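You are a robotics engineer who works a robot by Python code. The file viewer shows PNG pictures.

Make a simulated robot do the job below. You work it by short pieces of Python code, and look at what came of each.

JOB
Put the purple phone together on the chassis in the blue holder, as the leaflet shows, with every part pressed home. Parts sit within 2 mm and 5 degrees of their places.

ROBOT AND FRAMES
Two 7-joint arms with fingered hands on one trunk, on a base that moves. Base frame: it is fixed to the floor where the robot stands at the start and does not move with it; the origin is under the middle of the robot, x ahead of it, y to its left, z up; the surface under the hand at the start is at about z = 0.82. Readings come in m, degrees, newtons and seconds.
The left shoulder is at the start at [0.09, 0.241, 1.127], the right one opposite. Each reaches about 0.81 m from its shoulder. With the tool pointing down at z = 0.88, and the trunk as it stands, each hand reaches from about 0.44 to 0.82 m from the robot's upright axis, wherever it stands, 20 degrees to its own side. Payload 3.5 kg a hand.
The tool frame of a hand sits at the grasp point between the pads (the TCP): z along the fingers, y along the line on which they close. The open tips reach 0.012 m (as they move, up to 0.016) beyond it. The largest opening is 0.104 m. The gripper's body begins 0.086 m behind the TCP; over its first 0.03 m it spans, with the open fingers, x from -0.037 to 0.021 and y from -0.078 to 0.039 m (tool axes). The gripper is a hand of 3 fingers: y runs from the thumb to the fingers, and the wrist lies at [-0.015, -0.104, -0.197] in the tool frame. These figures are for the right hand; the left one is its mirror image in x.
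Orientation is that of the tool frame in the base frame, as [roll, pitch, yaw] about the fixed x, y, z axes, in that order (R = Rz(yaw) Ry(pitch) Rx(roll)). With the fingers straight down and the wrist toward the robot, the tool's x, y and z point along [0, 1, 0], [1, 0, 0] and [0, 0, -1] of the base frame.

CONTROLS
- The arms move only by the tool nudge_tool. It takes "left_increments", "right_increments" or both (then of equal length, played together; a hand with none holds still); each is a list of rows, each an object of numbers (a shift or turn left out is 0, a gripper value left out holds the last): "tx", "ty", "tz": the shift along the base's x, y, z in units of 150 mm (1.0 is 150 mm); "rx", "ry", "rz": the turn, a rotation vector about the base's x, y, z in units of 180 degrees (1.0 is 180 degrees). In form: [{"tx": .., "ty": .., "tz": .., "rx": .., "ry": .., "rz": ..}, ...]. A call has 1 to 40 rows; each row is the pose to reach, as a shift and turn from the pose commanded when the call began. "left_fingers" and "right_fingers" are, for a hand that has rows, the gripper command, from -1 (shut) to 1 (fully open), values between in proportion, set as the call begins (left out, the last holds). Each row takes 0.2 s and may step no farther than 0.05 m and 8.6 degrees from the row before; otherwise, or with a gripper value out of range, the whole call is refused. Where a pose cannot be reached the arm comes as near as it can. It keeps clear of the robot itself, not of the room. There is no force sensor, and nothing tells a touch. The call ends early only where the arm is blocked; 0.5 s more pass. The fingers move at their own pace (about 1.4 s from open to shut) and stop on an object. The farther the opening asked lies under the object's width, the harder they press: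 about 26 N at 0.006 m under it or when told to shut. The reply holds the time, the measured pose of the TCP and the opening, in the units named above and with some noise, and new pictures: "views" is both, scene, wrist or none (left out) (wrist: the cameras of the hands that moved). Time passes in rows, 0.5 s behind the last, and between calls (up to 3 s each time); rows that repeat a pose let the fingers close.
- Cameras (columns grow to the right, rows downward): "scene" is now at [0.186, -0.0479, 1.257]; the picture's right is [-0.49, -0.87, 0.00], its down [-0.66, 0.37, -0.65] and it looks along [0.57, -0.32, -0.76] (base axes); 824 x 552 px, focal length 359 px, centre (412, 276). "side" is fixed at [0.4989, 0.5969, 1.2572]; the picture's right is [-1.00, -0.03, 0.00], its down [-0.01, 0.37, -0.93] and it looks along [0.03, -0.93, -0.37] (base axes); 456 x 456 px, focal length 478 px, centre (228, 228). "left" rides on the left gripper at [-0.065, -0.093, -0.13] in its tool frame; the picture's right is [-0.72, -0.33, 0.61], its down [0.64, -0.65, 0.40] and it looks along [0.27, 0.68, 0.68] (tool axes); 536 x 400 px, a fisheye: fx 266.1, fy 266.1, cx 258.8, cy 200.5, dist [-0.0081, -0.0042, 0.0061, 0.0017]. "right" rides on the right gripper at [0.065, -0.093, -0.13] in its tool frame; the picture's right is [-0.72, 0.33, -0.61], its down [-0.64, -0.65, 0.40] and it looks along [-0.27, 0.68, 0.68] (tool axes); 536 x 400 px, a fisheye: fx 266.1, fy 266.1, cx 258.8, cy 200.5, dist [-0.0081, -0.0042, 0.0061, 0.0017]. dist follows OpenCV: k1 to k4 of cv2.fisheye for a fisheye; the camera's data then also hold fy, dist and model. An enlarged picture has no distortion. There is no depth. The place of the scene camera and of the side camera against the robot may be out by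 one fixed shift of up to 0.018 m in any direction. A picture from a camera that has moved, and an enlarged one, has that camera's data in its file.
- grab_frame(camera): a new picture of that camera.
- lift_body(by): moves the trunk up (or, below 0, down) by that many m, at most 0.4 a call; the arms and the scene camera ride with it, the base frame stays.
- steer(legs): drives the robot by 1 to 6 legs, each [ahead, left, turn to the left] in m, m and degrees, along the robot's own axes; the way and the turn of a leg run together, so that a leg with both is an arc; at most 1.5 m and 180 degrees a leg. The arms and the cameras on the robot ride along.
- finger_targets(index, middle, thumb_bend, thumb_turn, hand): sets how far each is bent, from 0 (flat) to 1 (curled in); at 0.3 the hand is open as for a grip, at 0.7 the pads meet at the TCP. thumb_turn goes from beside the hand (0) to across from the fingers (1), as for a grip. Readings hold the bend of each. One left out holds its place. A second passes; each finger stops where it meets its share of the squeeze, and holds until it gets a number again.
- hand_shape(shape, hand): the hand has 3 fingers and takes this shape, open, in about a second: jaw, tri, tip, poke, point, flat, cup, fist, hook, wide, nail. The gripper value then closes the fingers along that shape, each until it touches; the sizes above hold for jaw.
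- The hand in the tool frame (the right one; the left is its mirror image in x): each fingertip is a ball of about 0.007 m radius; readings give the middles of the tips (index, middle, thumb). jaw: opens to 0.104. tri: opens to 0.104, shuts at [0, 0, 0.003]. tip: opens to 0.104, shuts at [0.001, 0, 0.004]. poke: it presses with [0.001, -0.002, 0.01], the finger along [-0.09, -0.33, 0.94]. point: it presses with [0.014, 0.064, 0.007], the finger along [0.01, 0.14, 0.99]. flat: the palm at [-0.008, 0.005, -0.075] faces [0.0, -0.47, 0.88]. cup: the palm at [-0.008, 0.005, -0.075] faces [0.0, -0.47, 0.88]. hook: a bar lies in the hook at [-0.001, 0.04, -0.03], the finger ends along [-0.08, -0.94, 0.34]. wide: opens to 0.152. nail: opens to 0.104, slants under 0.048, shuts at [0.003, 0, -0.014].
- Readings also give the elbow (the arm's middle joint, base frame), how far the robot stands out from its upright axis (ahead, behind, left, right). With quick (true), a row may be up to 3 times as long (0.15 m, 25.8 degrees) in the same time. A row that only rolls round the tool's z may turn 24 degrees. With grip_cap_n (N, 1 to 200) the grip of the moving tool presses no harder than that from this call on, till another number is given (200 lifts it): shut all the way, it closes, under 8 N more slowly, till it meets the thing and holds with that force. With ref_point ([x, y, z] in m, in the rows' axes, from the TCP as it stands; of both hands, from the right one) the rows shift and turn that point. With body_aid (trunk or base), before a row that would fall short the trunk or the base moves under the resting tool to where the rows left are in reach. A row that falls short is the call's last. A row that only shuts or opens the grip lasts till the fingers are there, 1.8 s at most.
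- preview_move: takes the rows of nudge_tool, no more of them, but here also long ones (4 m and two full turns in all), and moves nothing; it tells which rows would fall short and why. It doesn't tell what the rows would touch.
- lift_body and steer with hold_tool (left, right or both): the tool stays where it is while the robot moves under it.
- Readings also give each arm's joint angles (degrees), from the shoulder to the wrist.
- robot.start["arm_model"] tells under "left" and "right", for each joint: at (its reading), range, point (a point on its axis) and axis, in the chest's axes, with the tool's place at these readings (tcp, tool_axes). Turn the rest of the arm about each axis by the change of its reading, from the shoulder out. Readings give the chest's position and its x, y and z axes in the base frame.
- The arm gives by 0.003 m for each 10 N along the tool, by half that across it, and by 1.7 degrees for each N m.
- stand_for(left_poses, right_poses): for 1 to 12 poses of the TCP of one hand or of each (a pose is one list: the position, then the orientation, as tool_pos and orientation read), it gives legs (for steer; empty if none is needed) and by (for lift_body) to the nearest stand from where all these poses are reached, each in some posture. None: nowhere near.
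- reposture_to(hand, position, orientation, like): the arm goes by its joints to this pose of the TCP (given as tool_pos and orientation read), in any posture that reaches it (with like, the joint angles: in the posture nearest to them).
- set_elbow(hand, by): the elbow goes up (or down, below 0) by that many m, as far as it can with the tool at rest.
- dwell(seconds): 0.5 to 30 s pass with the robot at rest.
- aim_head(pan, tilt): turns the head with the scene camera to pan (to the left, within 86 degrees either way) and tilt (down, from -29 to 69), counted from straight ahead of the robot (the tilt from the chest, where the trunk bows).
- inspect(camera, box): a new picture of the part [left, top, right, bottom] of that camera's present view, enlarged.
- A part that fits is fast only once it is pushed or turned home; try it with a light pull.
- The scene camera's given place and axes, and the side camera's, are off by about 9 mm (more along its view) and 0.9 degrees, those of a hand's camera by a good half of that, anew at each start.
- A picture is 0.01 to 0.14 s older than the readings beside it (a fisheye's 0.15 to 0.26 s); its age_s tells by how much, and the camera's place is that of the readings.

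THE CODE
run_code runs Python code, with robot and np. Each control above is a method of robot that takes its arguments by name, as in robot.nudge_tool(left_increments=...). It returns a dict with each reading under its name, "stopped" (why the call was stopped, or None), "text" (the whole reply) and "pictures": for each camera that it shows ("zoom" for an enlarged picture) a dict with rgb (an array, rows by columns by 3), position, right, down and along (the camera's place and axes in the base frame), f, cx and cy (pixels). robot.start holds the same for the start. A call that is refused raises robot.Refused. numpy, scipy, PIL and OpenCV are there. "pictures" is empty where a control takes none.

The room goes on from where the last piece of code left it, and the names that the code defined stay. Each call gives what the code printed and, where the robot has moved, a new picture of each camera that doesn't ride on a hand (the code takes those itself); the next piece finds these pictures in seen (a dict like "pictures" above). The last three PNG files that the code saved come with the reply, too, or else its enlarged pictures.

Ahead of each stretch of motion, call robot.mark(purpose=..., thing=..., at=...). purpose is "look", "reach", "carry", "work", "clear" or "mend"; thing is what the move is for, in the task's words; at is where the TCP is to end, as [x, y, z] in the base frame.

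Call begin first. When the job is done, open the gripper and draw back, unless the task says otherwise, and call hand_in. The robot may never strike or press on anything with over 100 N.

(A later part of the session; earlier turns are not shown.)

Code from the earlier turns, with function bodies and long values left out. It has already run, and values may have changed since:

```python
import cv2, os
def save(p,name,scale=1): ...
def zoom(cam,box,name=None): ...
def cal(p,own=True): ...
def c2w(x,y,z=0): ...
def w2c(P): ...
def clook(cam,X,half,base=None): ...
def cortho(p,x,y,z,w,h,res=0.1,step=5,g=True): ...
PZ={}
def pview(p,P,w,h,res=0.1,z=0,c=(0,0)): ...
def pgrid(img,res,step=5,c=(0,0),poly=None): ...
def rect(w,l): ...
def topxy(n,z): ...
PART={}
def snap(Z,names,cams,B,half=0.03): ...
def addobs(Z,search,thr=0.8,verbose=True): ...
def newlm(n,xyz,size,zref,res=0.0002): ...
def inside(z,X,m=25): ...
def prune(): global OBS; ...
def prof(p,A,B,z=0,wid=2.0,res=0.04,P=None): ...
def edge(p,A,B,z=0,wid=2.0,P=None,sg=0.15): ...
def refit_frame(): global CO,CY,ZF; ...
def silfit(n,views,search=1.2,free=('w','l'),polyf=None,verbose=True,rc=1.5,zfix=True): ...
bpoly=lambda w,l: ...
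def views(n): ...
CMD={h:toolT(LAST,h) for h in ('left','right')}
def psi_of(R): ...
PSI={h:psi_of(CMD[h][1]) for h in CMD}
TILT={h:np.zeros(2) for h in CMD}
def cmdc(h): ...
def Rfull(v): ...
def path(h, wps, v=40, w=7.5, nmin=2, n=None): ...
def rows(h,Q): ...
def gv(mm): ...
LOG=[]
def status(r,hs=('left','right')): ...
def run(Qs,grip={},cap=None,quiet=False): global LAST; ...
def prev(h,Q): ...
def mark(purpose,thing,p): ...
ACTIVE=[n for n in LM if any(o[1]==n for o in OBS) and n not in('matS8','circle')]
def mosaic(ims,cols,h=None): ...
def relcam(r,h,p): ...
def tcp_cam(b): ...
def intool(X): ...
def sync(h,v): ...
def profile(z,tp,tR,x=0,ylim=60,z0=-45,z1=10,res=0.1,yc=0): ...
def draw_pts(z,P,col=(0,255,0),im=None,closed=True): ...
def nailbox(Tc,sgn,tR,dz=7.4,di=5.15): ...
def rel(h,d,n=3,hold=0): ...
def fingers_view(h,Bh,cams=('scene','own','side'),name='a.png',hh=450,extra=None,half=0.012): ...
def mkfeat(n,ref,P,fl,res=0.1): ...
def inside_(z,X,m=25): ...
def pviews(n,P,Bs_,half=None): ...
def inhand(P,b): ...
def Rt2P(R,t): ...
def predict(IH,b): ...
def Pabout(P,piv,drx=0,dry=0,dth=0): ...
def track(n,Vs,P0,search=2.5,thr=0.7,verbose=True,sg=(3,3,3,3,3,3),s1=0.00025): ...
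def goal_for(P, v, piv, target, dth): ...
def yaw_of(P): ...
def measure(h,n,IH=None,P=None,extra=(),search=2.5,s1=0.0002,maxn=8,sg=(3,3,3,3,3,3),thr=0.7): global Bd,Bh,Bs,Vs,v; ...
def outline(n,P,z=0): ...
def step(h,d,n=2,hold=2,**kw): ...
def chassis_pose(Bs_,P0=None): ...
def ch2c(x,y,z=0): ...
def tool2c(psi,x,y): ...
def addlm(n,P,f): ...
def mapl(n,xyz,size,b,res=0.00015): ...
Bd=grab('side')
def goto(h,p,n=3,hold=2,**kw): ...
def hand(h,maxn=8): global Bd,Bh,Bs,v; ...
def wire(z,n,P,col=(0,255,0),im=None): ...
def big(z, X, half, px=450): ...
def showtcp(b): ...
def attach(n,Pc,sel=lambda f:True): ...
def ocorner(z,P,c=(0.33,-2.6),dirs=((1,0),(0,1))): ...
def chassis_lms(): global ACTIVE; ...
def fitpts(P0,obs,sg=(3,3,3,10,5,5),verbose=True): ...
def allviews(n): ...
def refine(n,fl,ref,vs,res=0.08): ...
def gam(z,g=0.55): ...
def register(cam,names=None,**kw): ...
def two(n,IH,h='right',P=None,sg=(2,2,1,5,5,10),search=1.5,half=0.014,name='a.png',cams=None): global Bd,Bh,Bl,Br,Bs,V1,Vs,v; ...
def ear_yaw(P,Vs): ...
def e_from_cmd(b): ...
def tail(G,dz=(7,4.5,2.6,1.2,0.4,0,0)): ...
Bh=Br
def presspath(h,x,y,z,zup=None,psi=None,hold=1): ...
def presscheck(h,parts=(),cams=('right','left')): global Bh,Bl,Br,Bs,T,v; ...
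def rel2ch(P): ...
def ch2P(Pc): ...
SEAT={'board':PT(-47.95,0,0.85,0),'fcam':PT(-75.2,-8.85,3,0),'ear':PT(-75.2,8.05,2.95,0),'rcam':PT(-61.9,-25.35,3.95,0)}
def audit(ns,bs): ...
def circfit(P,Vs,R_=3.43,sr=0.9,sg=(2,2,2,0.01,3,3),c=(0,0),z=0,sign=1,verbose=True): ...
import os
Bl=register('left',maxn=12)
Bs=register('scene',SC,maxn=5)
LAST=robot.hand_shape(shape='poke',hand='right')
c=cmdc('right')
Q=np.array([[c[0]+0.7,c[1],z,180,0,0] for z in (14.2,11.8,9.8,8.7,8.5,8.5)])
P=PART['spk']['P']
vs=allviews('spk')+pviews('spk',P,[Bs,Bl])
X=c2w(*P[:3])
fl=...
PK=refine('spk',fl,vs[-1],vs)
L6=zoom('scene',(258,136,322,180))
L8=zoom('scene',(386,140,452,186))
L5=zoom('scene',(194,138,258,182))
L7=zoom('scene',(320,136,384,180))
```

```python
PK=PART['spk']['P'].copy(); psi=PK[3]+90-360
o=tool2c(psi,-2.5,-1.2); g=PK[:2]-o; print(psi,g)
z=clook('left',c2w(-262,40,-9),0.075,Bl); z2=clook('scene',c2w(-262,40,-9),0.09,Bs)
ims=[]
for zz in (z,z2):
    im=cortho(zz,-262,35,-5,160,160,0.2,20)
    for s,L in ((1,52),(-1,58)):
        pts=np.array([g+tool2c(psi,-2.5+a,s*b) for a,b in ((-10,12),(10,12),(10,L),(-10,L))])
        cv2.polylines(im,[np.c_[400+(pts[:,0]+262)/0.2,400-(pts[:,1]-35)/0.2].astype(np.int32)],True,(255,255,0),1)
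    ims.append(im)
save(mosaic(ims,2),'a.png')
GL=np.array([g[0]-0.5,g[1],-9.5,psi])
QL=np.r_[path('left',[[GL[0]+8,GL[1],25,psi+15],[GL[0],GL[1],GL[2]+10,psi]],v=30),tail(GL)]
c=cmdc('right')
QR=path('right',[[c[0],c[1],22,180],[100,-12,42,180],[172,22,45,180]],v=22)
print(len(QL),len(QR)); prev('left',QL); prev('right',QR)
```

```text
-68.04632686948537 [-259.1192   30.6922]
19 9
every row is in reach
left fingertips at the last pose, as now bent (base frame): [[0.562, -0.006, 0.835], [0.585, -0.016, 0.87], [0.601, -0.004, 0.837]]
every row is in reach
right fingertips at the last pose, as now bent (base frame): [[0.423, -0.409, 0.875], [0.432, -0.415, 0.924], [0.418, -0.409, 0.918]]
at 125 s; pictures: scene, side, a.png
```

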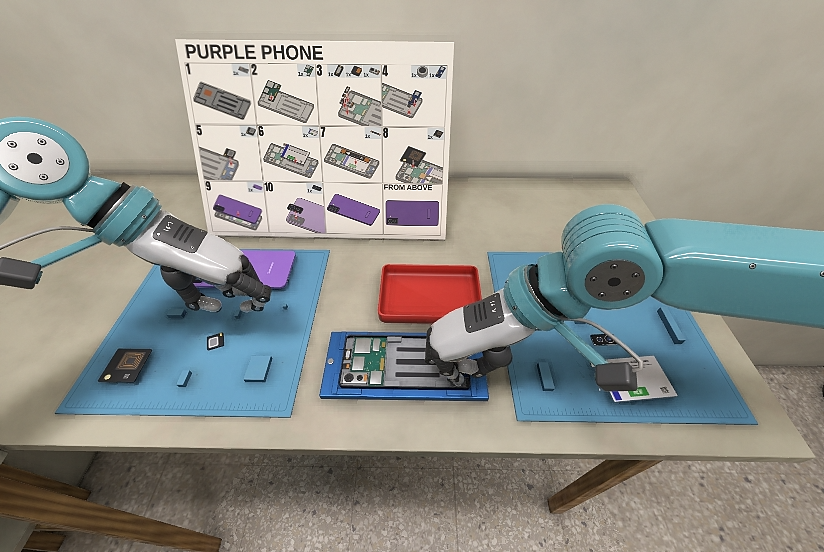

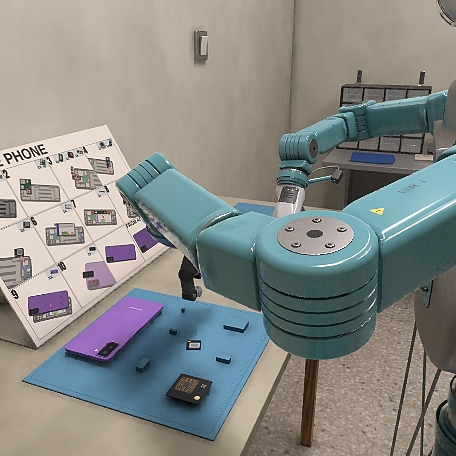

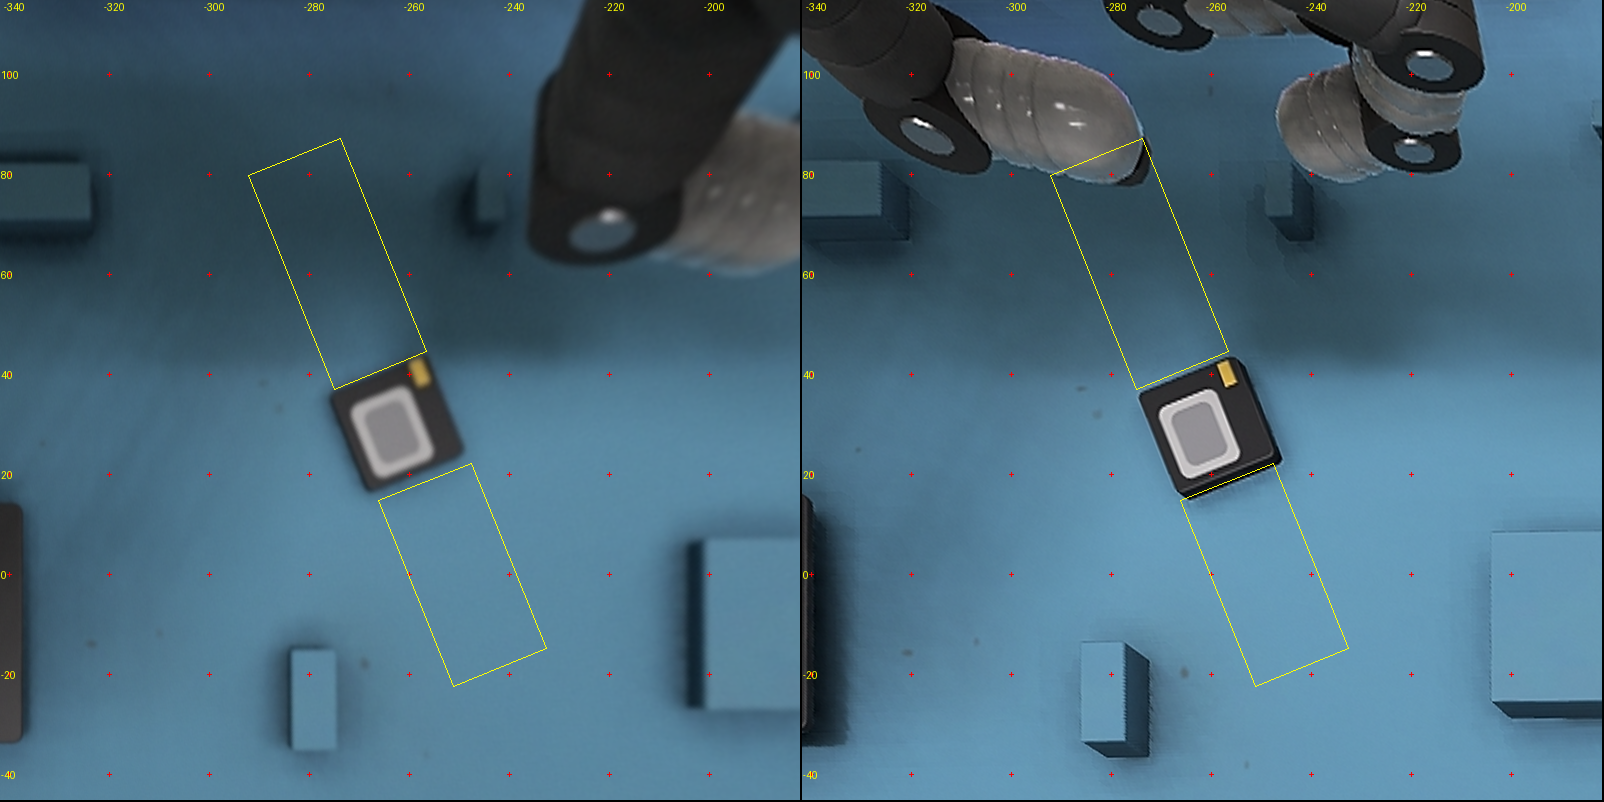

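```python
mark('reach','loudspeaker',[g[0],g[1],-15.5])
r=run({'left':QL,'right':QR},{'left':26})
if 'spk' in ACTIVE: ACTIVE.remove('spk')
PK1=measure('left','spk',P=PK.copy(),sg=(2,2,0.1,2,0.1,0.1))
Br=register('right',maxn=10); Pc=chassis_pose([Bs,Br]); o=audit(['sub','vib'],[Bs,Br]); o=audit(['sub','vib'],[Bs])
fingers_view('left',Bh,cams=('scene','own'))
```

```text
left tcp [-259.    30.1  -12. ] psi 291.8 cmd [-259.6   30.7   -9.5  -68.     0.     0. ] w 24.8 tips [[-2.3, 19.9, -12.8], [9.1, -4.8, -47.5], [-2.1, -20.1, -14.9]] bend [0.71, 0.93, 0.5, 1.0] q [83.0, 43.0, -81.0, 76.0, 108.0, -105.0, -124.0]
right tcp [170.3  22.9  44.4] psi 179.8 cmd [172.  22.  45. 180.   0.   0.] w 0.0 tips [[1.7, 1.4, 3.5], [-8.5, -3.5, -47.9], [6.0, -3.0, -41.4]] bend [0.71, 0.93, 1.0, 1.0] q [89.0, 54.0, -84.0, 110.0, 104.0, -59.0, -40.0]
t 129.2 stopped None chest [0.1159, -0.1379, 1.1312]
left reg n 7 of 8 med 0.07 max 0.13 e [-0.02  0.   -0.05] [-1.5  1.  -0.3] 
left tcp by camera [-257.98   31.46  -10.12  -68.04    0.21    0.  ] minus cmd [ 1.64  0.77 -0.62  0.01  0.21  0.  ]
spk pose [-261.82   30.88   -6.1   202.07    0.      0.  ] sd [0.05 0.03 0.05 0.26 0.1  0.1 ] {'scene0': '0/0 0.00', 'left1': '6/6 0.06', 'side2': '10/10 0.06'}
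right reg n 16 of 22 med 0.05 max 0.19 e [-0.08  0.01 -0.08] [-0.  -0.5  0.9] 
chassis pose [ 0.43  0.31 -0.04  0.08  0.    0.11] sd [0.02 0.02 0.02 0.02 0.02 0.02] {'scene0': '14/14 0.03', 'scene1': '6/6 0.04', 'right2': '12/12 0.08', 'right3': '12/12 0.14'}
sub [68.38  4.89  1.14 -0.2   0.1   0.12] off seat [-0.52 -0.11  0.14 -0.2 ] 25
vib [ 65.79 -28.53   3.36   1.    -0.91   0.  ] off seat [-0.01 -0.13  0.26  1.  ] 14
sub [68.43  5.09  0.74 -0.23  0.02  0.24] off seat [-0.47  0.09 -0.26 -0.23] 15
vib [ 65.9  -28.13   2.52  -0.11  -1.42   0.54] off seat [ 0.1   0.27 -0.58 -0.11] 7
index [-252.7   12.1    2.6] thumb [-267.4   49.3    4.8]
at 129 s; pictures: scene, side, a.png
```

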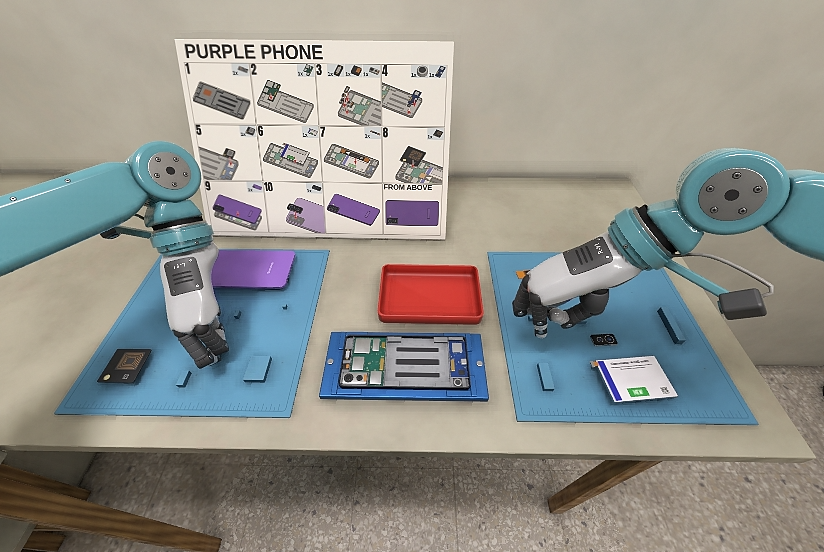

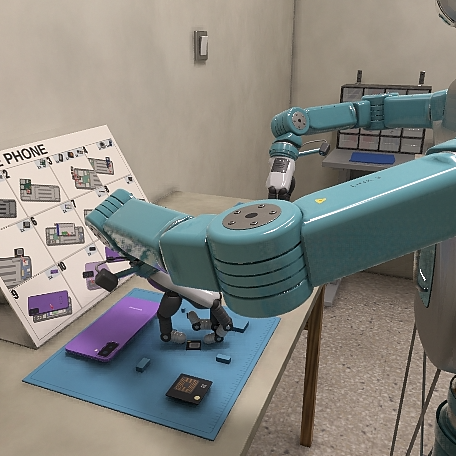

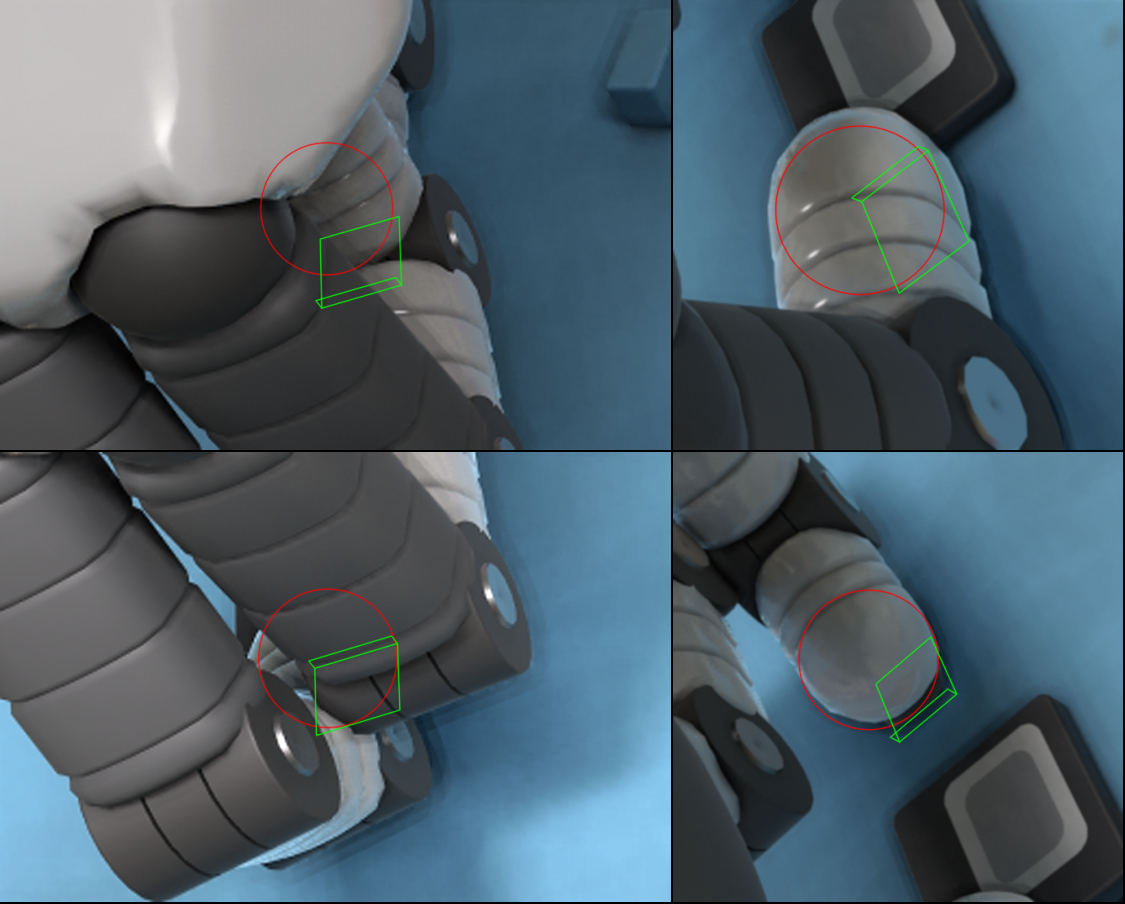

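```python
Pc=chassis_pose([Bs]); print(Pc)
Vc=[clook(b['cam'],c2w(68,3,0),0.036,b) for b in (Bs,Br)]
ims=[pgrid(gam({'rgb':pview(z,PART['chassis']['P'],32,78,0.06,z=zz,c=(68,0))},0.7)['rgb'],0.06,5,c=(68,0)) for z in Vc for zz in (0.9,)]
save(mosaic(ims,4),'a.png')
Pq=PART['chassis']['P']
for y in (-18,-5,10,18,27):
    z=Vc[0]
    print(y,'board left',edge(z,np.array([57.2,y]),np.array([59.0,y]),0.9,2.0,Pq).round(2),'board right',edge(z,np.array([78.2,y]),np.array([80.,y]),0.9,2.0,Pq).round(2))
import matplotlib; matplotlib.use('Agg'); import matplotlib.pyplot as plt
fig,ax=plt.subplots(1,2,figsize=(14,5))
im=pview(Vc[0],Pq,32,6,0.02,z=0.9,c=(68,28)).astype(float).mean(0); xs=68+(np.arange(len(im))-(len(im)-1)/2)*0.02
for k,cn in enumerate('rgb'):
    ax[0].plot(xs,im[:,k],cn); ax[1].plot(xs,im[:,k],cn)
ax[0].set_xlim(55,60); ax[1].set_xlim(77.5,83); ax[0].grid(); ax[1].grid(); fig.savefig('b.png')
print(w2c(Vc[0]['position']))
```

```text
chassis pose [ 0.45  0.3  -0.04  0.07  0.    0.11] sd [0.02 0.03 0.03 0.03 0.02 0.02] {'scene0': '14/14 0.04', 'scene1': '6/6 0.03'}
[ 0.4461  0.3024 -0.036   0.0672  0.0012  0.1056]
-18 board left [ 57.59 -18.  ] board right [ 79.13 -18.  ]
-5 board left [57.57 -5.  ] board right [79.15 -5.  ]
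10 board left [57.61 10.  ] board right [79.26 10.  ]
18 board left [57.6 18. ] board right [79.28 18.  ]
27 board left [57.61 27.  ] board right [79.31 27.  ]
Traceback (most recent call last):
  File "code129", line 9, in <module>
    import matplotlib; matplotlib.use('Agg'); import matplotlib.pyplot as plt
    ^^^^^^^^^^^^^^^^^
ModuleNotFoundError: No module named 'matplotlib'
at 129 s; pictures: a.png
```

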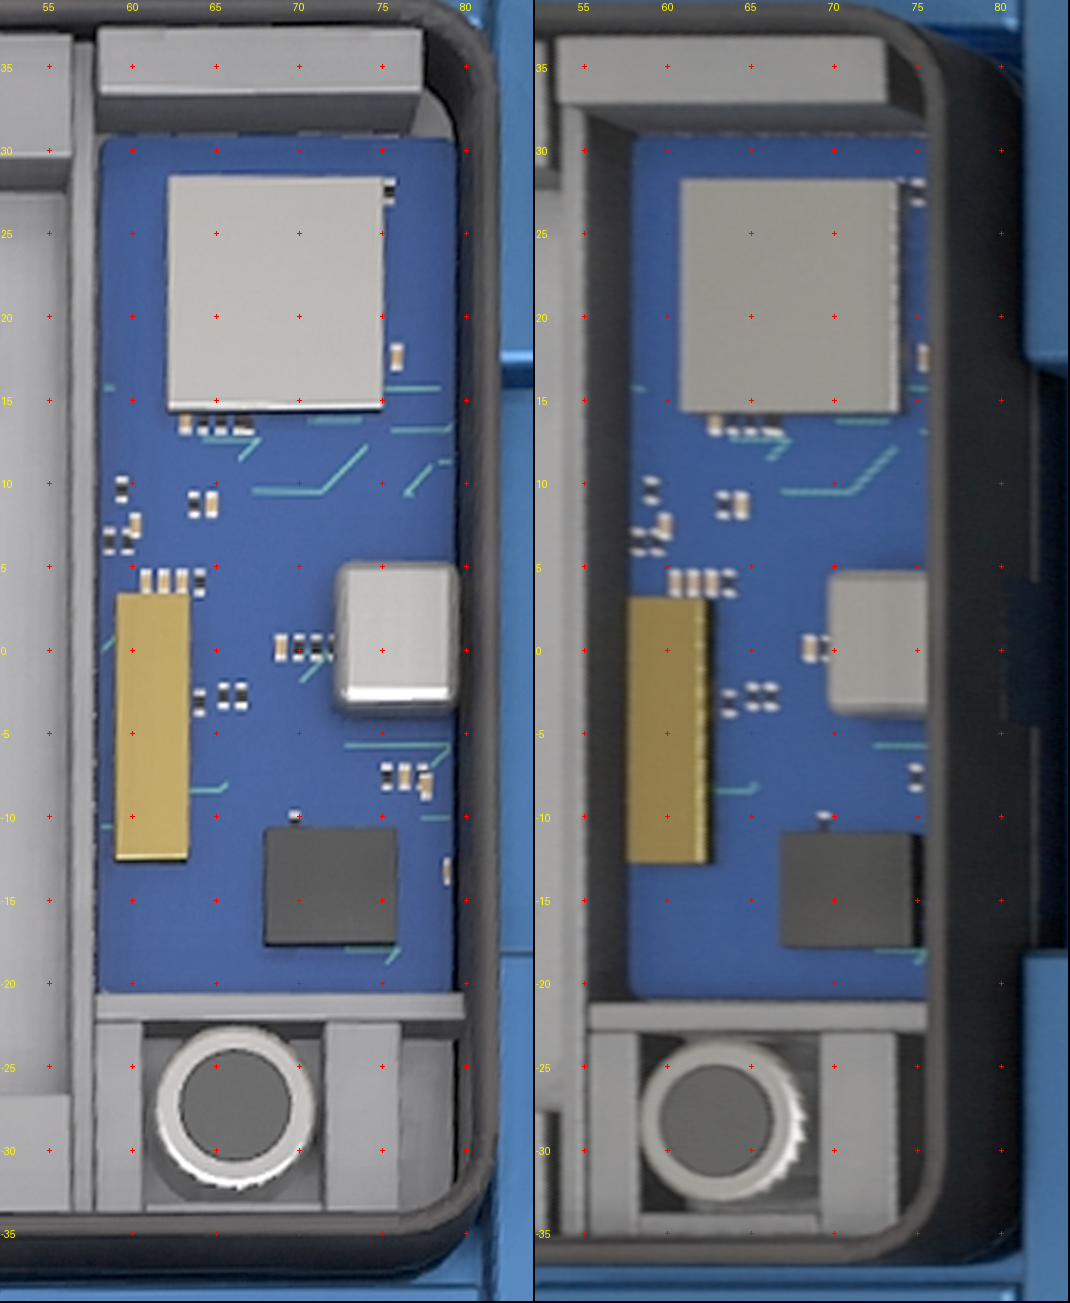

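```python
print([(i,f['p'].round(1).tolist(),f['size']*1000,f.get('of'),f.get('gone')) for i,f in enumerate(PART['chassis']['F'])])
print(len(os.listdir('pics')), sorted(os.listdir('pics'))[-5:])
cands=[(k,v_) for k,v_ in globals().items() if isinstance(v_,dict) and 'rgb' in v_ and 'position' in v_]
print([k for k,_ in cands])
cl=[(k,len(v_)) for k,v_ in globals().items() if isinstance(v_,(list,tuple)) and len(v_) and isinstance(v_[0],dict) and 'rgb' in v_[0]]
print(cl)
```

```text
[(0, [-12.0, 0.0, 0.0], 11.0, None, None), (1, [-12.0, 18.0, 0.0], 9.0, None, None), (2, [-12.0, -18.0, 0.0], 9.0, None, None), (3, [44.0, 0.0, 0.0], 11.0, None, None), (4, [44.0, 18.0, 0.0], 9.0, None, None), (5, [44.0, -18.0, 0.0], 9.0, None, None), (6, [62.0, 27.0, 0.0], 5.0, None, None), (7, [76.0, 27.0, 0.0], 4.0, None, None), (8, [62.0, -17.0, 0.0], 5.0, None, None), (9, [76.0, -17.0, 0.0], 4.0, None, None), (10, [-45.8, -3.0, 1.0], 4.0, 'board', None), (11, [-36.6, -1.5, 1.0], 4.5, 'board', None), (12, [-48.1, -12.9, 1.0], 4.0, 'board', None), (13, [-36.5, 10.0, 1.0], 4.5, 'board', None), (14, [-30.5, 7.0, 1.0], 4.0, 'board', None), (15, [-32.5, 13.5, 1.0], 3.5, 'board', None), (16, [-28.7, 15.7, 1.0], 3.0, 'board', None), (17, [-43.8, 10.0, 1.0], 3.0, 'board', None), (18, [-30.4, 32.5, 1.0], 3.0, 'board', None), (19, [-36.1, -5.0, 1.0], 3.0, 'board', None), (20, [-75.4, 14.0, 3.0], 3.4, 'ear', None), (21, [-75.5, 2.0, 3.0], 3.4, 'ear', None)]
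5882 ['997_zoom.png', '998_zoom.json', '998_zoom.png', '999_zoom.json', '999_zoom.png']
['z1', 'z2', 'z3', 'S0', 'D0', 'b', 'L0', 'R0', 'z', 'zc', 'zl', 'zr', 'za', 'zb', 'zlf', 'zls', 'M', 'Bs', 'Bl', 'Bd', 'zs', 'Br', 'Vi', 'Bh', 'ref', 'Bh0', 'zr_', 'zs_', 'Vr', 'Vl', 'Vsc', 'L6', 'L8', 'L5', 'L7', 'zz']
[('ZZ', 6), ('Vs', 3), ('V0', 3), ('V1', 3), ('vs', 7), ('LZ', 8), ('Vc', 2), ('vs_', 2)]
at 129 s; pictures: none, as the robot has not moved
```

```python
ims=[]
for i in (6,7,8,9):
    f=PART['chassis']['F'][i]; t=np.array(f['t'],float); t=t.mean(2) if t.ndim==3 else t; n=t.shape[0]; res=f['res']*1000
    ims.append(cv2.resize(np.dstack([((t-t.min())/(t.max()-t.min())*255).astype(np.uint8)]*3),(300,300),interpolation=cv2.INTER_CUBIC))
    def cen(pr):
        k=np.argmin(pr[3:-3])+3; w=np.clip(np.median(pr)-pr[max(0,k-5):k+6],0,None); return (w@np.arange(max(0,k-5),max(0,k-5)+len(w))/w.sum()-(n-1)/2)*res
    print(i,f['p'],'col',[round(cen(t[a:b].mean(0)),2) for a,b in ((0,n//4),(-n//4,n))],'row',[round(cen(t[:,a:b].mean(1)),2) for a,b in ((0,n//4),(-n//4,n))])
save(mosaic(ims,4),'a.png')
im=pview(Vc[0],Pq,32,3,0.05,z=0.9,c=(68,29)).astype(float).mean(0); xs=68+(np.arange(len(im))-(len(im)-1)/2)*0.05
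for lo,hi in ((57,58.9),(78.6,80.3)):
    m=(xs>lo)&(xs<hi); print([(round(x,2),*im[k].round().astype(int).tolist()) for k,x in enumerate(xs) if m[k] and k%2==0])
im=pview(Vc[0],Pq,32,3,0.05,z=0.9,c=(68,-18.5)).astype(float).mean(0)
for lo,hi in ((57,58.9),(78.6,80.3)):
    m=(xs>lo)&(xs<hi); print([(round(x,2),*im[k].round().astype(int).tolist()) for k,x in enumerate(xs) if m[k] and k%2==0])
```

```text
6 [62. 27.  0.] col [np.float64(-2.12), np.float64(-1.16)] row [np.float64(-2.13), np.float64(-0.97)]
7 [76. 27.  0.] col [np.float64(1.69), np.float64(0.85)] row [np.float64(-0.96), np.float64(-1.67)]
8 [ 62. -17.   0.] col [np.float64(-1.19), np.float64(-2.14)] row [np.float64(2.17), np.float64(0.98)]
9 [ 76. -17.   0.] col [np.float64(0.85), np.float64(1.7)] row [np.float64(0.96), np.float64(1.69)]
[(np.float64(57.1), 128, 128, 131), (np.float64(57.2), 132, 132, 134), (np.float64(57.3), 135, 135, 138), (np.float64(57.4), 129, 128, 130), (np.float64(57.5), 112, 111, 113), (np.float64(57.6), 92, 91, 94), (np.float64(57.7), 77, 77, 80), (np.float64(57.8), 65, 66, 71), (np.float64(57.9), 48, 50, 60), (np.float64(58.0), 33, 39, 54), (np.float64(58.1), 27, 35, 58), (np.float64(58.2), 28, 40, 70), (np.float64(58.3), 32, 47, 84), (np.float64(58.4), 34, 51, 93), (np.float64(58.5), 35, 53, 98), (np.float64(58.6), 35, 53, 99), (np.float64(58.7), 34, 53, 100), (np.float64(58.8), 34, 53, 101)]
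[(np.float64(78.7), 29, 46, 87), (np.float64(78.8), 29, 45, 86), (np.float64(78.9), 30, 46, 86), (np.float64(79.0), 31, 46, 86), (np.float64(79.1), 31, 45, 81), (np.float64(79.2), 28, 40, 72), (np.float64(79.3), 19, 29, 54), (np.float64(79.4), 8, 15, 33), (np.float64(79.5), 3, 8, 20), (np.float64(79.6), 6, 9, 18), (np.float64(79.7), 14, 16, 24), (np.float64(79.8), 19, 21, 29), (np.float64(79.9), 20, 23, 32), (np.float64(80.0), 21, 23, 33), (np.float64(80.1), 21, 23, 33), (np.float64(80.2), 20, 22, 31)]
[(np.float64(57.1), 138, 137, 141), (np.float64(57.2), 140, 139, 143), (np.float64(57.3), 140, 139, 143), (np.float64(57.4), 135, 134, 137), (np.float64(57.5), 119, 118, 122), (np.float64(57.6), 87, 88, 94), (np.float64(57.7), 50, 52, 64), (np.float64(57.8), 29, 34, 53), (np.float64(57.9), 28, 37, 65), (np.float64(58.0), 40, 52, 88), (np.float64(58.1), 47, 62, 104), (np.float64(58.2), 47, 63, 109), (np.float64(58.3), 45, 62, 110), (np.float64(58.4), 44, 61, 111), (np.float64(58.5), 44, 62, 112), (np.float64(58.6), 44, 63, 114), (np.float64(58.7), 44, 63, 114), (np.float64(58.8), 44, 63, 115)]
[(np.float64(78.7), 35, 52, 96), (np.float64(78.8), 36, 53, 96), (np.float64(78.9), 37, 52, 93), (np.float64(79.0), 33, 46, 82), (np.float64(79.1), 22, 33, 61), (np.float64(79.2), 9, 15, 34), (np.float64(79.3), 1, 3, 13), (np.float64(79.4), 0, 0, 6), (np.float64(79.5), 5, 6, 12), (np.float64(79.6), 15, 17, 24), (np.float64(79.7), 20, 22, 31), (np.float64(79.8), 22, 24, 34), (np.float64(79.9), 23, 25, 35), (np.float64(80.0), 24, 26, 36), (np.float64(80.1), 25, 27, 37), (np.float64(80.2), 25, 27, 35)]
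at 129 s; pictures: a.png
```

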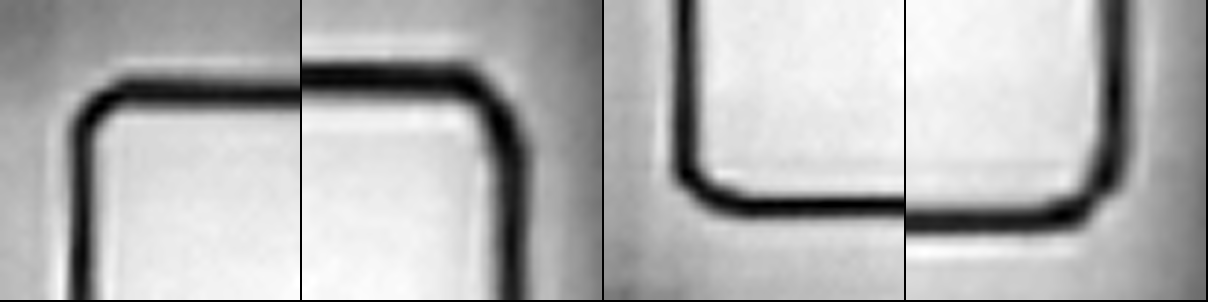

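```python
print({k:np.round(v_,2).tolist() for k,v_ in SEAT.items()})
o=audit(['board','fcam','ear','rcam','vib','sub'],[Bs,Br])
zS=clook('scene',c2w(-52,0,0),0.042,Bs)
save(pgrid(gam({'rgb':pview(zS,Pq,66,78,0.06,z=1.0,c=(-52,0))},0.7)['rgb'],0.06,5,c=(-52,0)),'a.png')
for y in (-30,-18,5,12,28):
    im=pview(zS,Pq,6,3,0.05,z=1.0,c=(-26,y)).astype(float).mean(0); xs=-26+(np.arange(len(im))-(len(im)-1)/2)*0.05
    gr=im[:,1]-im[:,0]; k=np.where(gr>0.5*np.median(gr[:20]))[0].max(); print(y,'green ends at',xs[k].round(2))
```

```text
{'board': [-47.95, 0.0, 0.85, 0.0, 0.0, 0.0], 'fcam': [-75.2, -8.85, 3.0, 0.0, 0.0, 0.0], 'ear': [-75.2, 8.05, 2.95, 0.0, 0.0, 0.0], 'rcam': [-61.9, -25.35, 3.95, 0.0, 0.0, 0.0], 'vib': [65.8, -28.4, 3.1, 0.0, 0.0, 0.0], 'sub': [68.9, 5.0, 1.0, 0.0, 0.0, 0.0]}
board [-48.08   0.1    1.    -0.23  -0.04  -0.01] off seat [-0.13  0.1   0.15 -0.23] 45
fcam [-75.34  -9.16   3.06   0.57  -0.51  -0.33] off seat [-0.14 -0.31  0.06  0.57] 10
ear [-75.43   8.07   2.96  -0.36   0.11   0.  ] off seat [-0.23  0.02  0.01 -0.36] 12
rcam [-61.9  -25.33   4.06   1.1    1.32   0.33] off seat [0.   0.02 0.11 1.1 ] 16
vib [ 65.79 -28.5    3.36   0.97  -0.92   0.  ] off seat [-0.01 -0.1   0.26  0.97] 14
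sub [68.37  4.92  1.14 -0.18  0.1   0.11] off seat [-0.53 -0.08  0.14 -0.18] 25
-30 green ends at -26.65
-18 green ends at -26.65
5 green ends at -26.5
12 green ends at -26.6
28 green ends at -26.25
at 129 s; pictures: a.png
```

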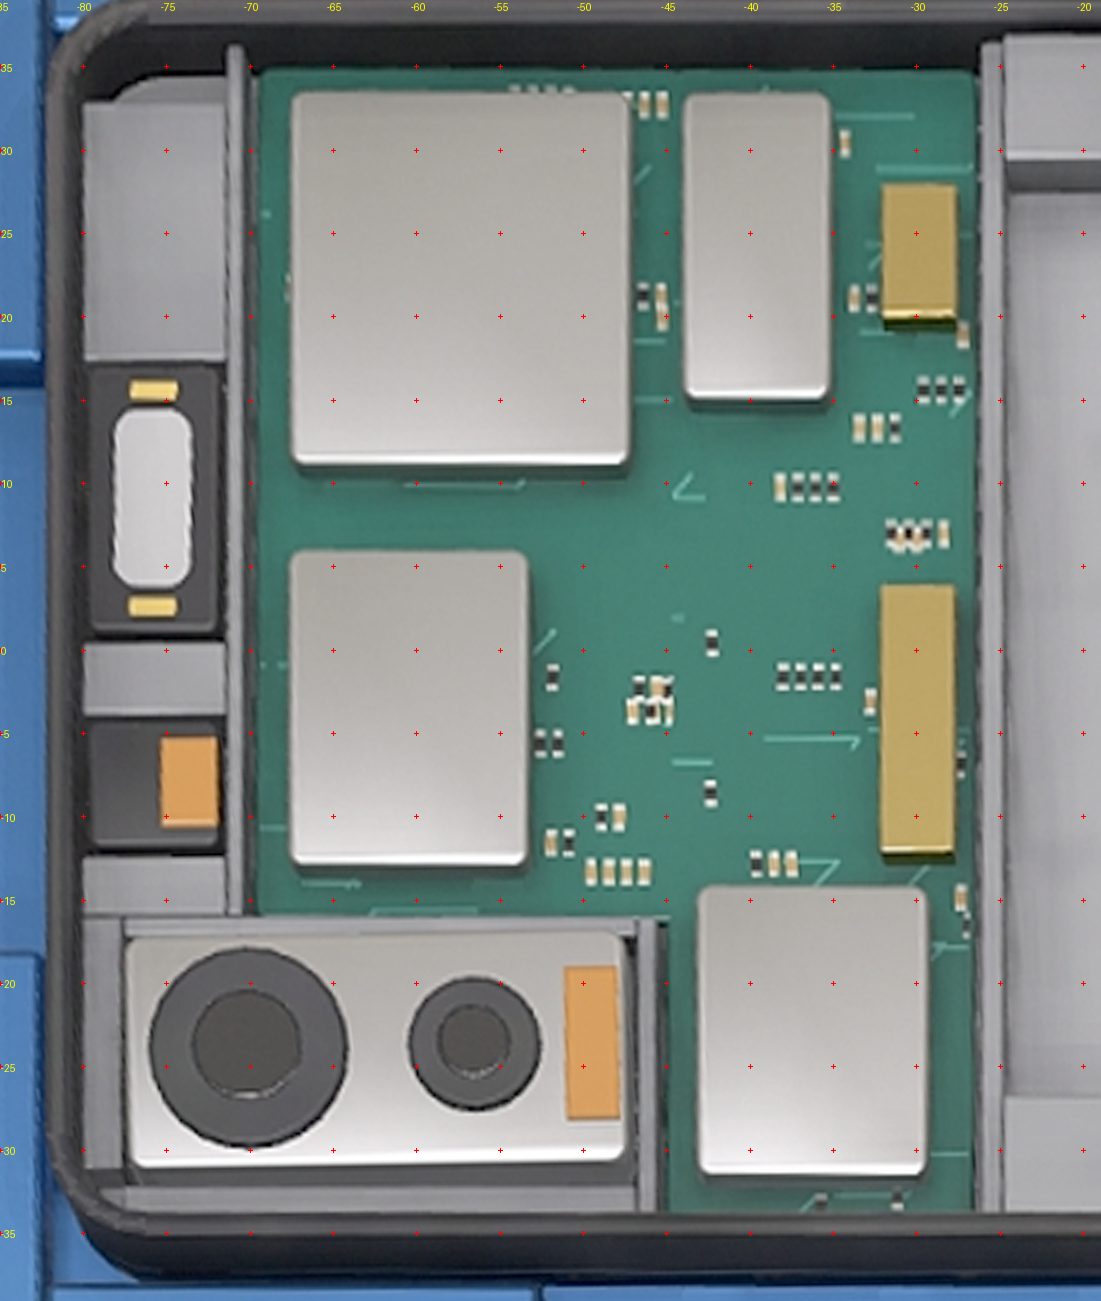

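```python
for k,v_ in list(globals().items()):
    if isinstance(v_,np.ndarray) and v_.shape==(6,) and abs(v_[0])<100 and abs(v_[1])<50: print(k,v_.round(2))
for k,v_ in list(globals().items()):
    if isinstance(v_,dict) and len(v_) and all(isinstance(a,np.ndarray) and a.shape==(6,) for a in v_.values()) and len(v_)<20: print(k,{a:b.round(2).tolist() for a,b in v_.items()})
print(len(LOG))
for r_,cm in LOG:
    out=[r_['time_s']]
    for h in ('left','right'):
        if h+'_tool_pos' in r_:
            p=w2c(r_[h+'_tool_pos']); c_=w2c(cm[h][0])
            if abs(p[0])<100 and p[2]-c_[2]>2.2: out+= [h,p.round(1).tolist(),round(p[2]-c_[2],1)]
    if len(out)>1: print(out)
```

```text
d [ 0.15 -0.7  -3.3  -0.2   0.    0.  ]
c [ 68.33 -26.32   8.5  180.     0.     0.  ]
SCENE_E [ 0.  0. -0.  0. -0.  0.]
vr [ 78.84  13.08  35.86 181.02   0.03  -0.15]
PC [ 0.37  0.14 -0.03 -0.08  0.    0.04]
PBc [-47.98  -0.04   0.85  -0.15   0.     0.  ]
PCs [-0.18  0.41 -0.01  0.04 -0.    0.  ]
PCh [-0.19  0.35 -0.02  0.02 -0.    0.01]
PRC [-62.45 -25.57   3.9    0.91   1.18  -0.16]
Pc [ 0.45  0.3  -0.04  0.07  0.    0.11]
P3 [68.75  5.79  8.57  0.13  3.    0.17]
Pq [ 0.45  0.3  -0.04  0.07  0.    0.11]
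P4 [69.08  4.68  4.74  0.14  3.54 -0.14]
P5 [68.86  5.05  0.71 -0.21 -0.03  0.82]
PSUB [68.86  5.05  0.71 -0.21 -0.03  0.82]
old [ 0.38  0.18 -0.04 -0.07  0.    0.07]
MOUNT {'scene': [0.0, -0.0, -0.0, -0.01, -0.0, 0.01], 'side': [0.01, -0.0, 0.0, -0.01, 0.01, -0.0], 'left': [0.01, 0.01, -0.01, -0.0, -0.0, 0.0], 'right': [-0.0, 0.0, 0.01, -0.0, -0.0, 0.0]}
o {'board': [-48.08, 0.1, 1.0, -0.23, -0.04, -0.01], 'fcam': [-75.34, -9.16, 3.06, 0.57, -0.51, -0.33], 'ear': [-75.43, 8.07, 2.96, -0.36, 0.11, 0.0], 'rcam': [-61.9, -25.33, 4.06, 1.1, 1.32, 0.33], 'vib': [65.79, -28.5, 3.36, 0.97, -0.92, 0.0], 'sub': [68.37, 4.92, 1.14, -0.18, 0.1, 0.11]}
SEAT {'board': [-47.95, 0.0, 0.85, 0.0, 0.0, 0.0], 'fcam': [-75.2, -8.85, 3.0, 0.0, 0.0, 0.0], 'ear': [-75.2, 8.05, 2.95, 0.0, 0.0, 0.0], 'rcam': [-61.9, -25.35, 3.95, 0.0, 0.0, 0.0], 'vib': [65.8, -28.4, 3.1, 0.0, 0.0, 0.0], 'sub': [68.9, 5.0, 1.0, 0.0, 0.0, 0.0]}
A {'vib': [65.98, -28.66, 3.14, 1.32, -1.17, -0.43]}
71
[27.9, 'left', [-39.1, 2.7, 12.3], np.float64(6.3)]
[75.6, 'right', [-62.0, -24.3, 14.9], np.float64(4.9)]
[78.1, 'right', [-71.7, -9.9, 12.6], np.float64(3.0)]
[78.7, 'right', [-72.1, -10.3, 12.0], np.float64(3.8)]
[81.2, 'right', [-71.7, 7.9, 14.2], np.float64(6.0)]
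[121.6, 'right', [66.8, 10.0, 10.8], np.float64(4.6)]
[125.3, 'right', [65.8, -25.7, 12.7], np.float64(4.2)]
at 129 s; pictures: none, as the robot has not moved
```

```python
SEAT['sub']=np.array([68.4,4.95,0.95,-0.2,0,0])
for i in (6,7,8,9): PART['chassis']['F'][i]['gone']=True
PART['chassis']['F']=[f for f in PART['chassis']['F'] if not f.get('gone')]
PART['chassis']['P']=np.array([0.44,0.3,-0.04,0.07,0,0.08])
# sub board features, taken anew from the present scene view
Psub=ch2P(SEAT['sub']); zsub=clook('scene',c2w(68,3,0),0.036,Bs)
Psub,ob=track('sub',[zsub],Psub,search=1,sg=(1,1,0.02,1,0.02,0.02)); SEAT['sub']=rel2ch(Psub); print(SEAT['sub'])
mkfeat('sub',zsub,Psub,[(f['p'][0],f['p'][1],f['p'][2],f['size']*1000) for f in PART['sub']['F']],0.08)
attach('sub',SEAT['sub'],lambda f:f['p'][1]<0 and f['p'][2]<0.1 or f['p'][1]<-15 and f['p'][0]>0)
chassis_lms()
v=showtcp(Bh)
d=np.r_[g[0]-v[0],g[1]-v[1],-14.8-v[2]]; print(d)
r=step('left',d,n=3,hold=2)
v=hand('left')
X=c2w(*PK[:3])
save(mosaic([gam(big(clook('side',X,0.028,Bd),X,0.024,700),0.7),gam(big(clook('left',X,0.026,Bh),X,0.024,700),0.7)],2),'a.png'); print(LAST['left_fingertips'],LAST['left_grip_width'])
```

```text
sub pose [68.89  5.37  0.81 -0.16 -0.    0.08] sd [0.03 0.03 0.02 0.13 0.02 0.02] {'scene0': '15/15 0.05'}
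[68.4582  4.9845  0.9501 -0.2253  0.0001  0.0002]
left tcp by camera [-257.98   31.46  -10.12  -68.04    0.21    0.  ] minus cmd [ 1.64  0.77 -0.62  0.01  0.21  0.  ]
[-1.1439 -0.7724 -4.6773]
left reg n 6 of 8 med 0.07 max 0.10 e [-0.    0.04  0.  ] [-1.1  0.3  0.2] 
left tcp by camera [-257.83   32.13  -15.07  -68.04    0.16   -0.06] minus cmd [ 2.93  2.21 -0.89  0.01  0.16 -0.06]
[[-0.002, 0.0201, -0.0134], [0.0091, -0.0048, -0.0475], [-0.0021, -0.0201, -0.0149]] 0.0249
at 130 s; pictures: scene, side, a.png
```

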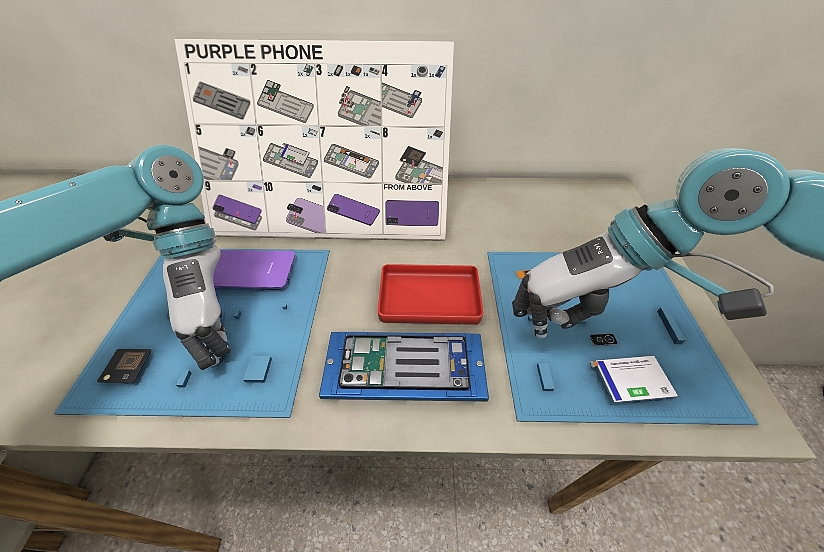

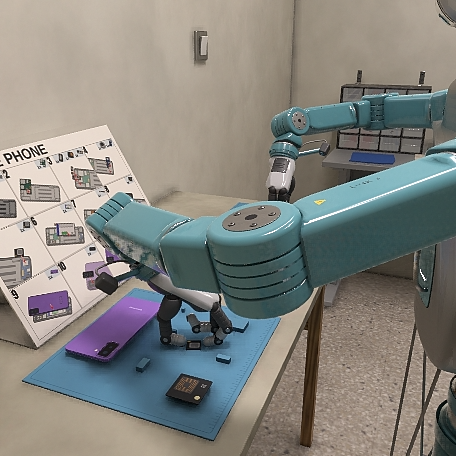

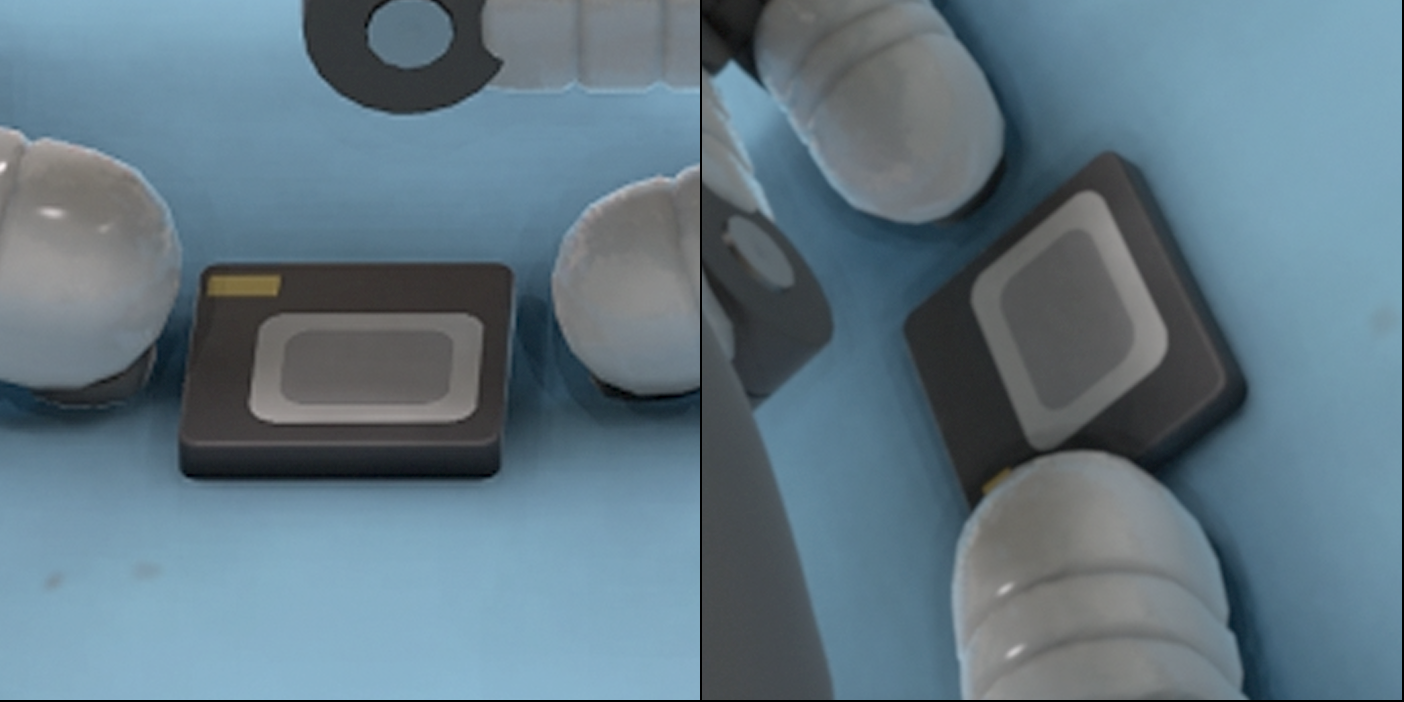

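```python
r=step('left',[0,0,0],n=1,hold=3,grip={'left':0},cap=5); status(r,['left'])
P1=measure('left','spk',P=PK.copy(),search=3,sg=(3,3,2,4,4,4))
X=c2w(*P1[:3])
save(mosaic([wire(gam(big(clook('side',X,0.028,Bd),X,0.024,700),0.7),'spk',P1),wire(gam(big(clook('left',X,0.026,Bh),X,0.024,700),0.7),'spk',P1)],2),'a.png')
```

```text
left tcp [-259.3   32.7  -16. ] psi 291.8 cmd [-260.8   29.9  -14.2  -68.     0.     0. ] w 16.1 tips [[-3.5, 14.9, -13.5], [7.8, -3.9, -54.3], [-3.3, -16.8, -15.5]] bend [0.73, 0.98, 0.5, 1.0] q [83.0, 42.0, -81.0, 75.0, 108.0, -105.0, -124.0]
t 131.8 stopped None chest [0.1158, -0.1379, 1.1312]
left reg n 7 of 8 med 0.07 max 0.12 e [-0.09  0.01 -0.04] [-1.2  0.2  0.5] 
left tcp by camera [-257.77   32.01  -14.69  -68.05    0.19   -0.01] minus cmd [ 2.99  2.09 -0.51 -0.    0.19 -0.01]
spk pose [-262.29   30.6    -6.08  199.59   -0.03   -0.09] sd [0.07 0.04 0.07 0.35 0.47 0.53] {'scene0': '0/0 0.00', 'left1': '6/7 0.13', 'side2': '7/8 0.10'}
at 132 s; pictures: scene, side, a.png
```

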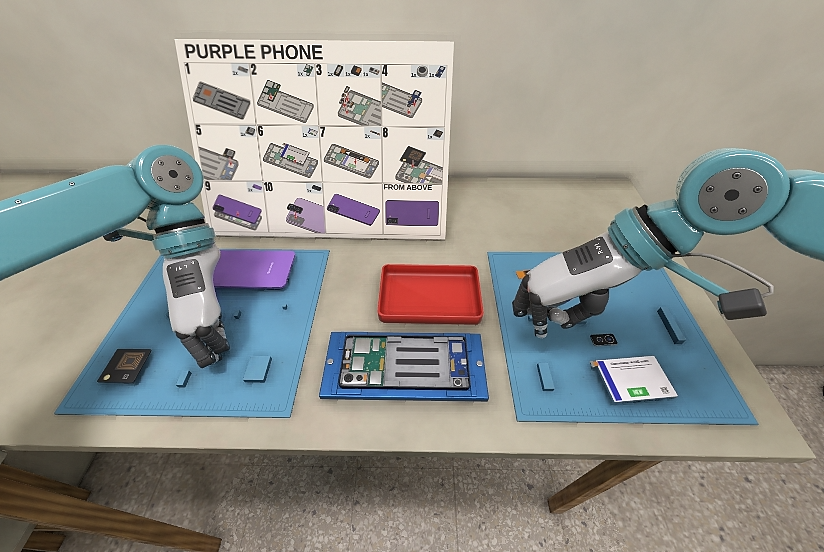

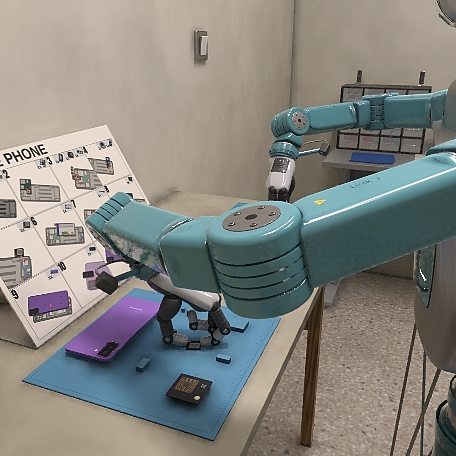

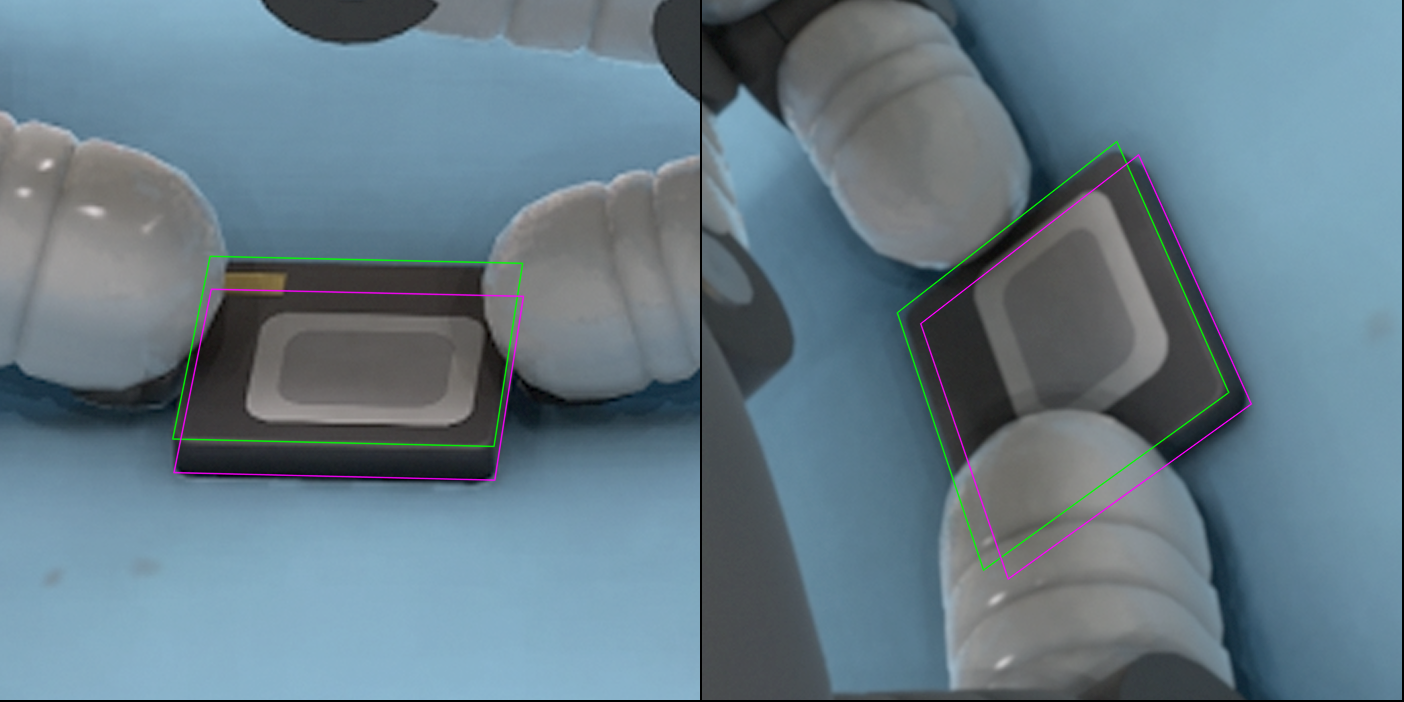

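```python
PART['spk']['t']=3.0
IH=inhand(P1,Bh); v2=v.copy()
SEAT['spk']=np.array([68.65,19.9,4.5,0,0,0])
TG=ch2c(68.6,19.8)
dth=360+PART['chassis']['P'][3]-P1[3]
Gt=goal_for(P1,v2,[0,0,0],[TG[0],TG[1],11.5],dth); print(Gt)
G=Gt-np.array([0.5,0.3,-0.3,0])
c=cmdc('left')
Q0=np.array([c+[0,0,dz,0,0,0] for dz in (2,7,14)])
sv=(CMD['left'],PSI['left'],TILT['left'].copy()); sync('left',Q0[-1])
Q1=path('left',[[-235,28,20,-52],[-90,15,36,22],[G[0]-3,G[1],G[2]+12,G[3]-1]],v=36)
CMD['left'],PSI['left'],TILT['left']=sv
Q=np.r_[Q0,Q1,tail(G)]; print(len(Q)); prev('left',Q)
```

```text
[64.2909 20.3696  2.8851 92.4354]
34
every row is in reach
left fingertips at the last pose, as now bent (base frame): [[0.474, -0.315, 0.847], [0.459, -0.298, 0.889], [0.443, -0.305, 0.849]]
at 132 s; pictures: scene, side
```

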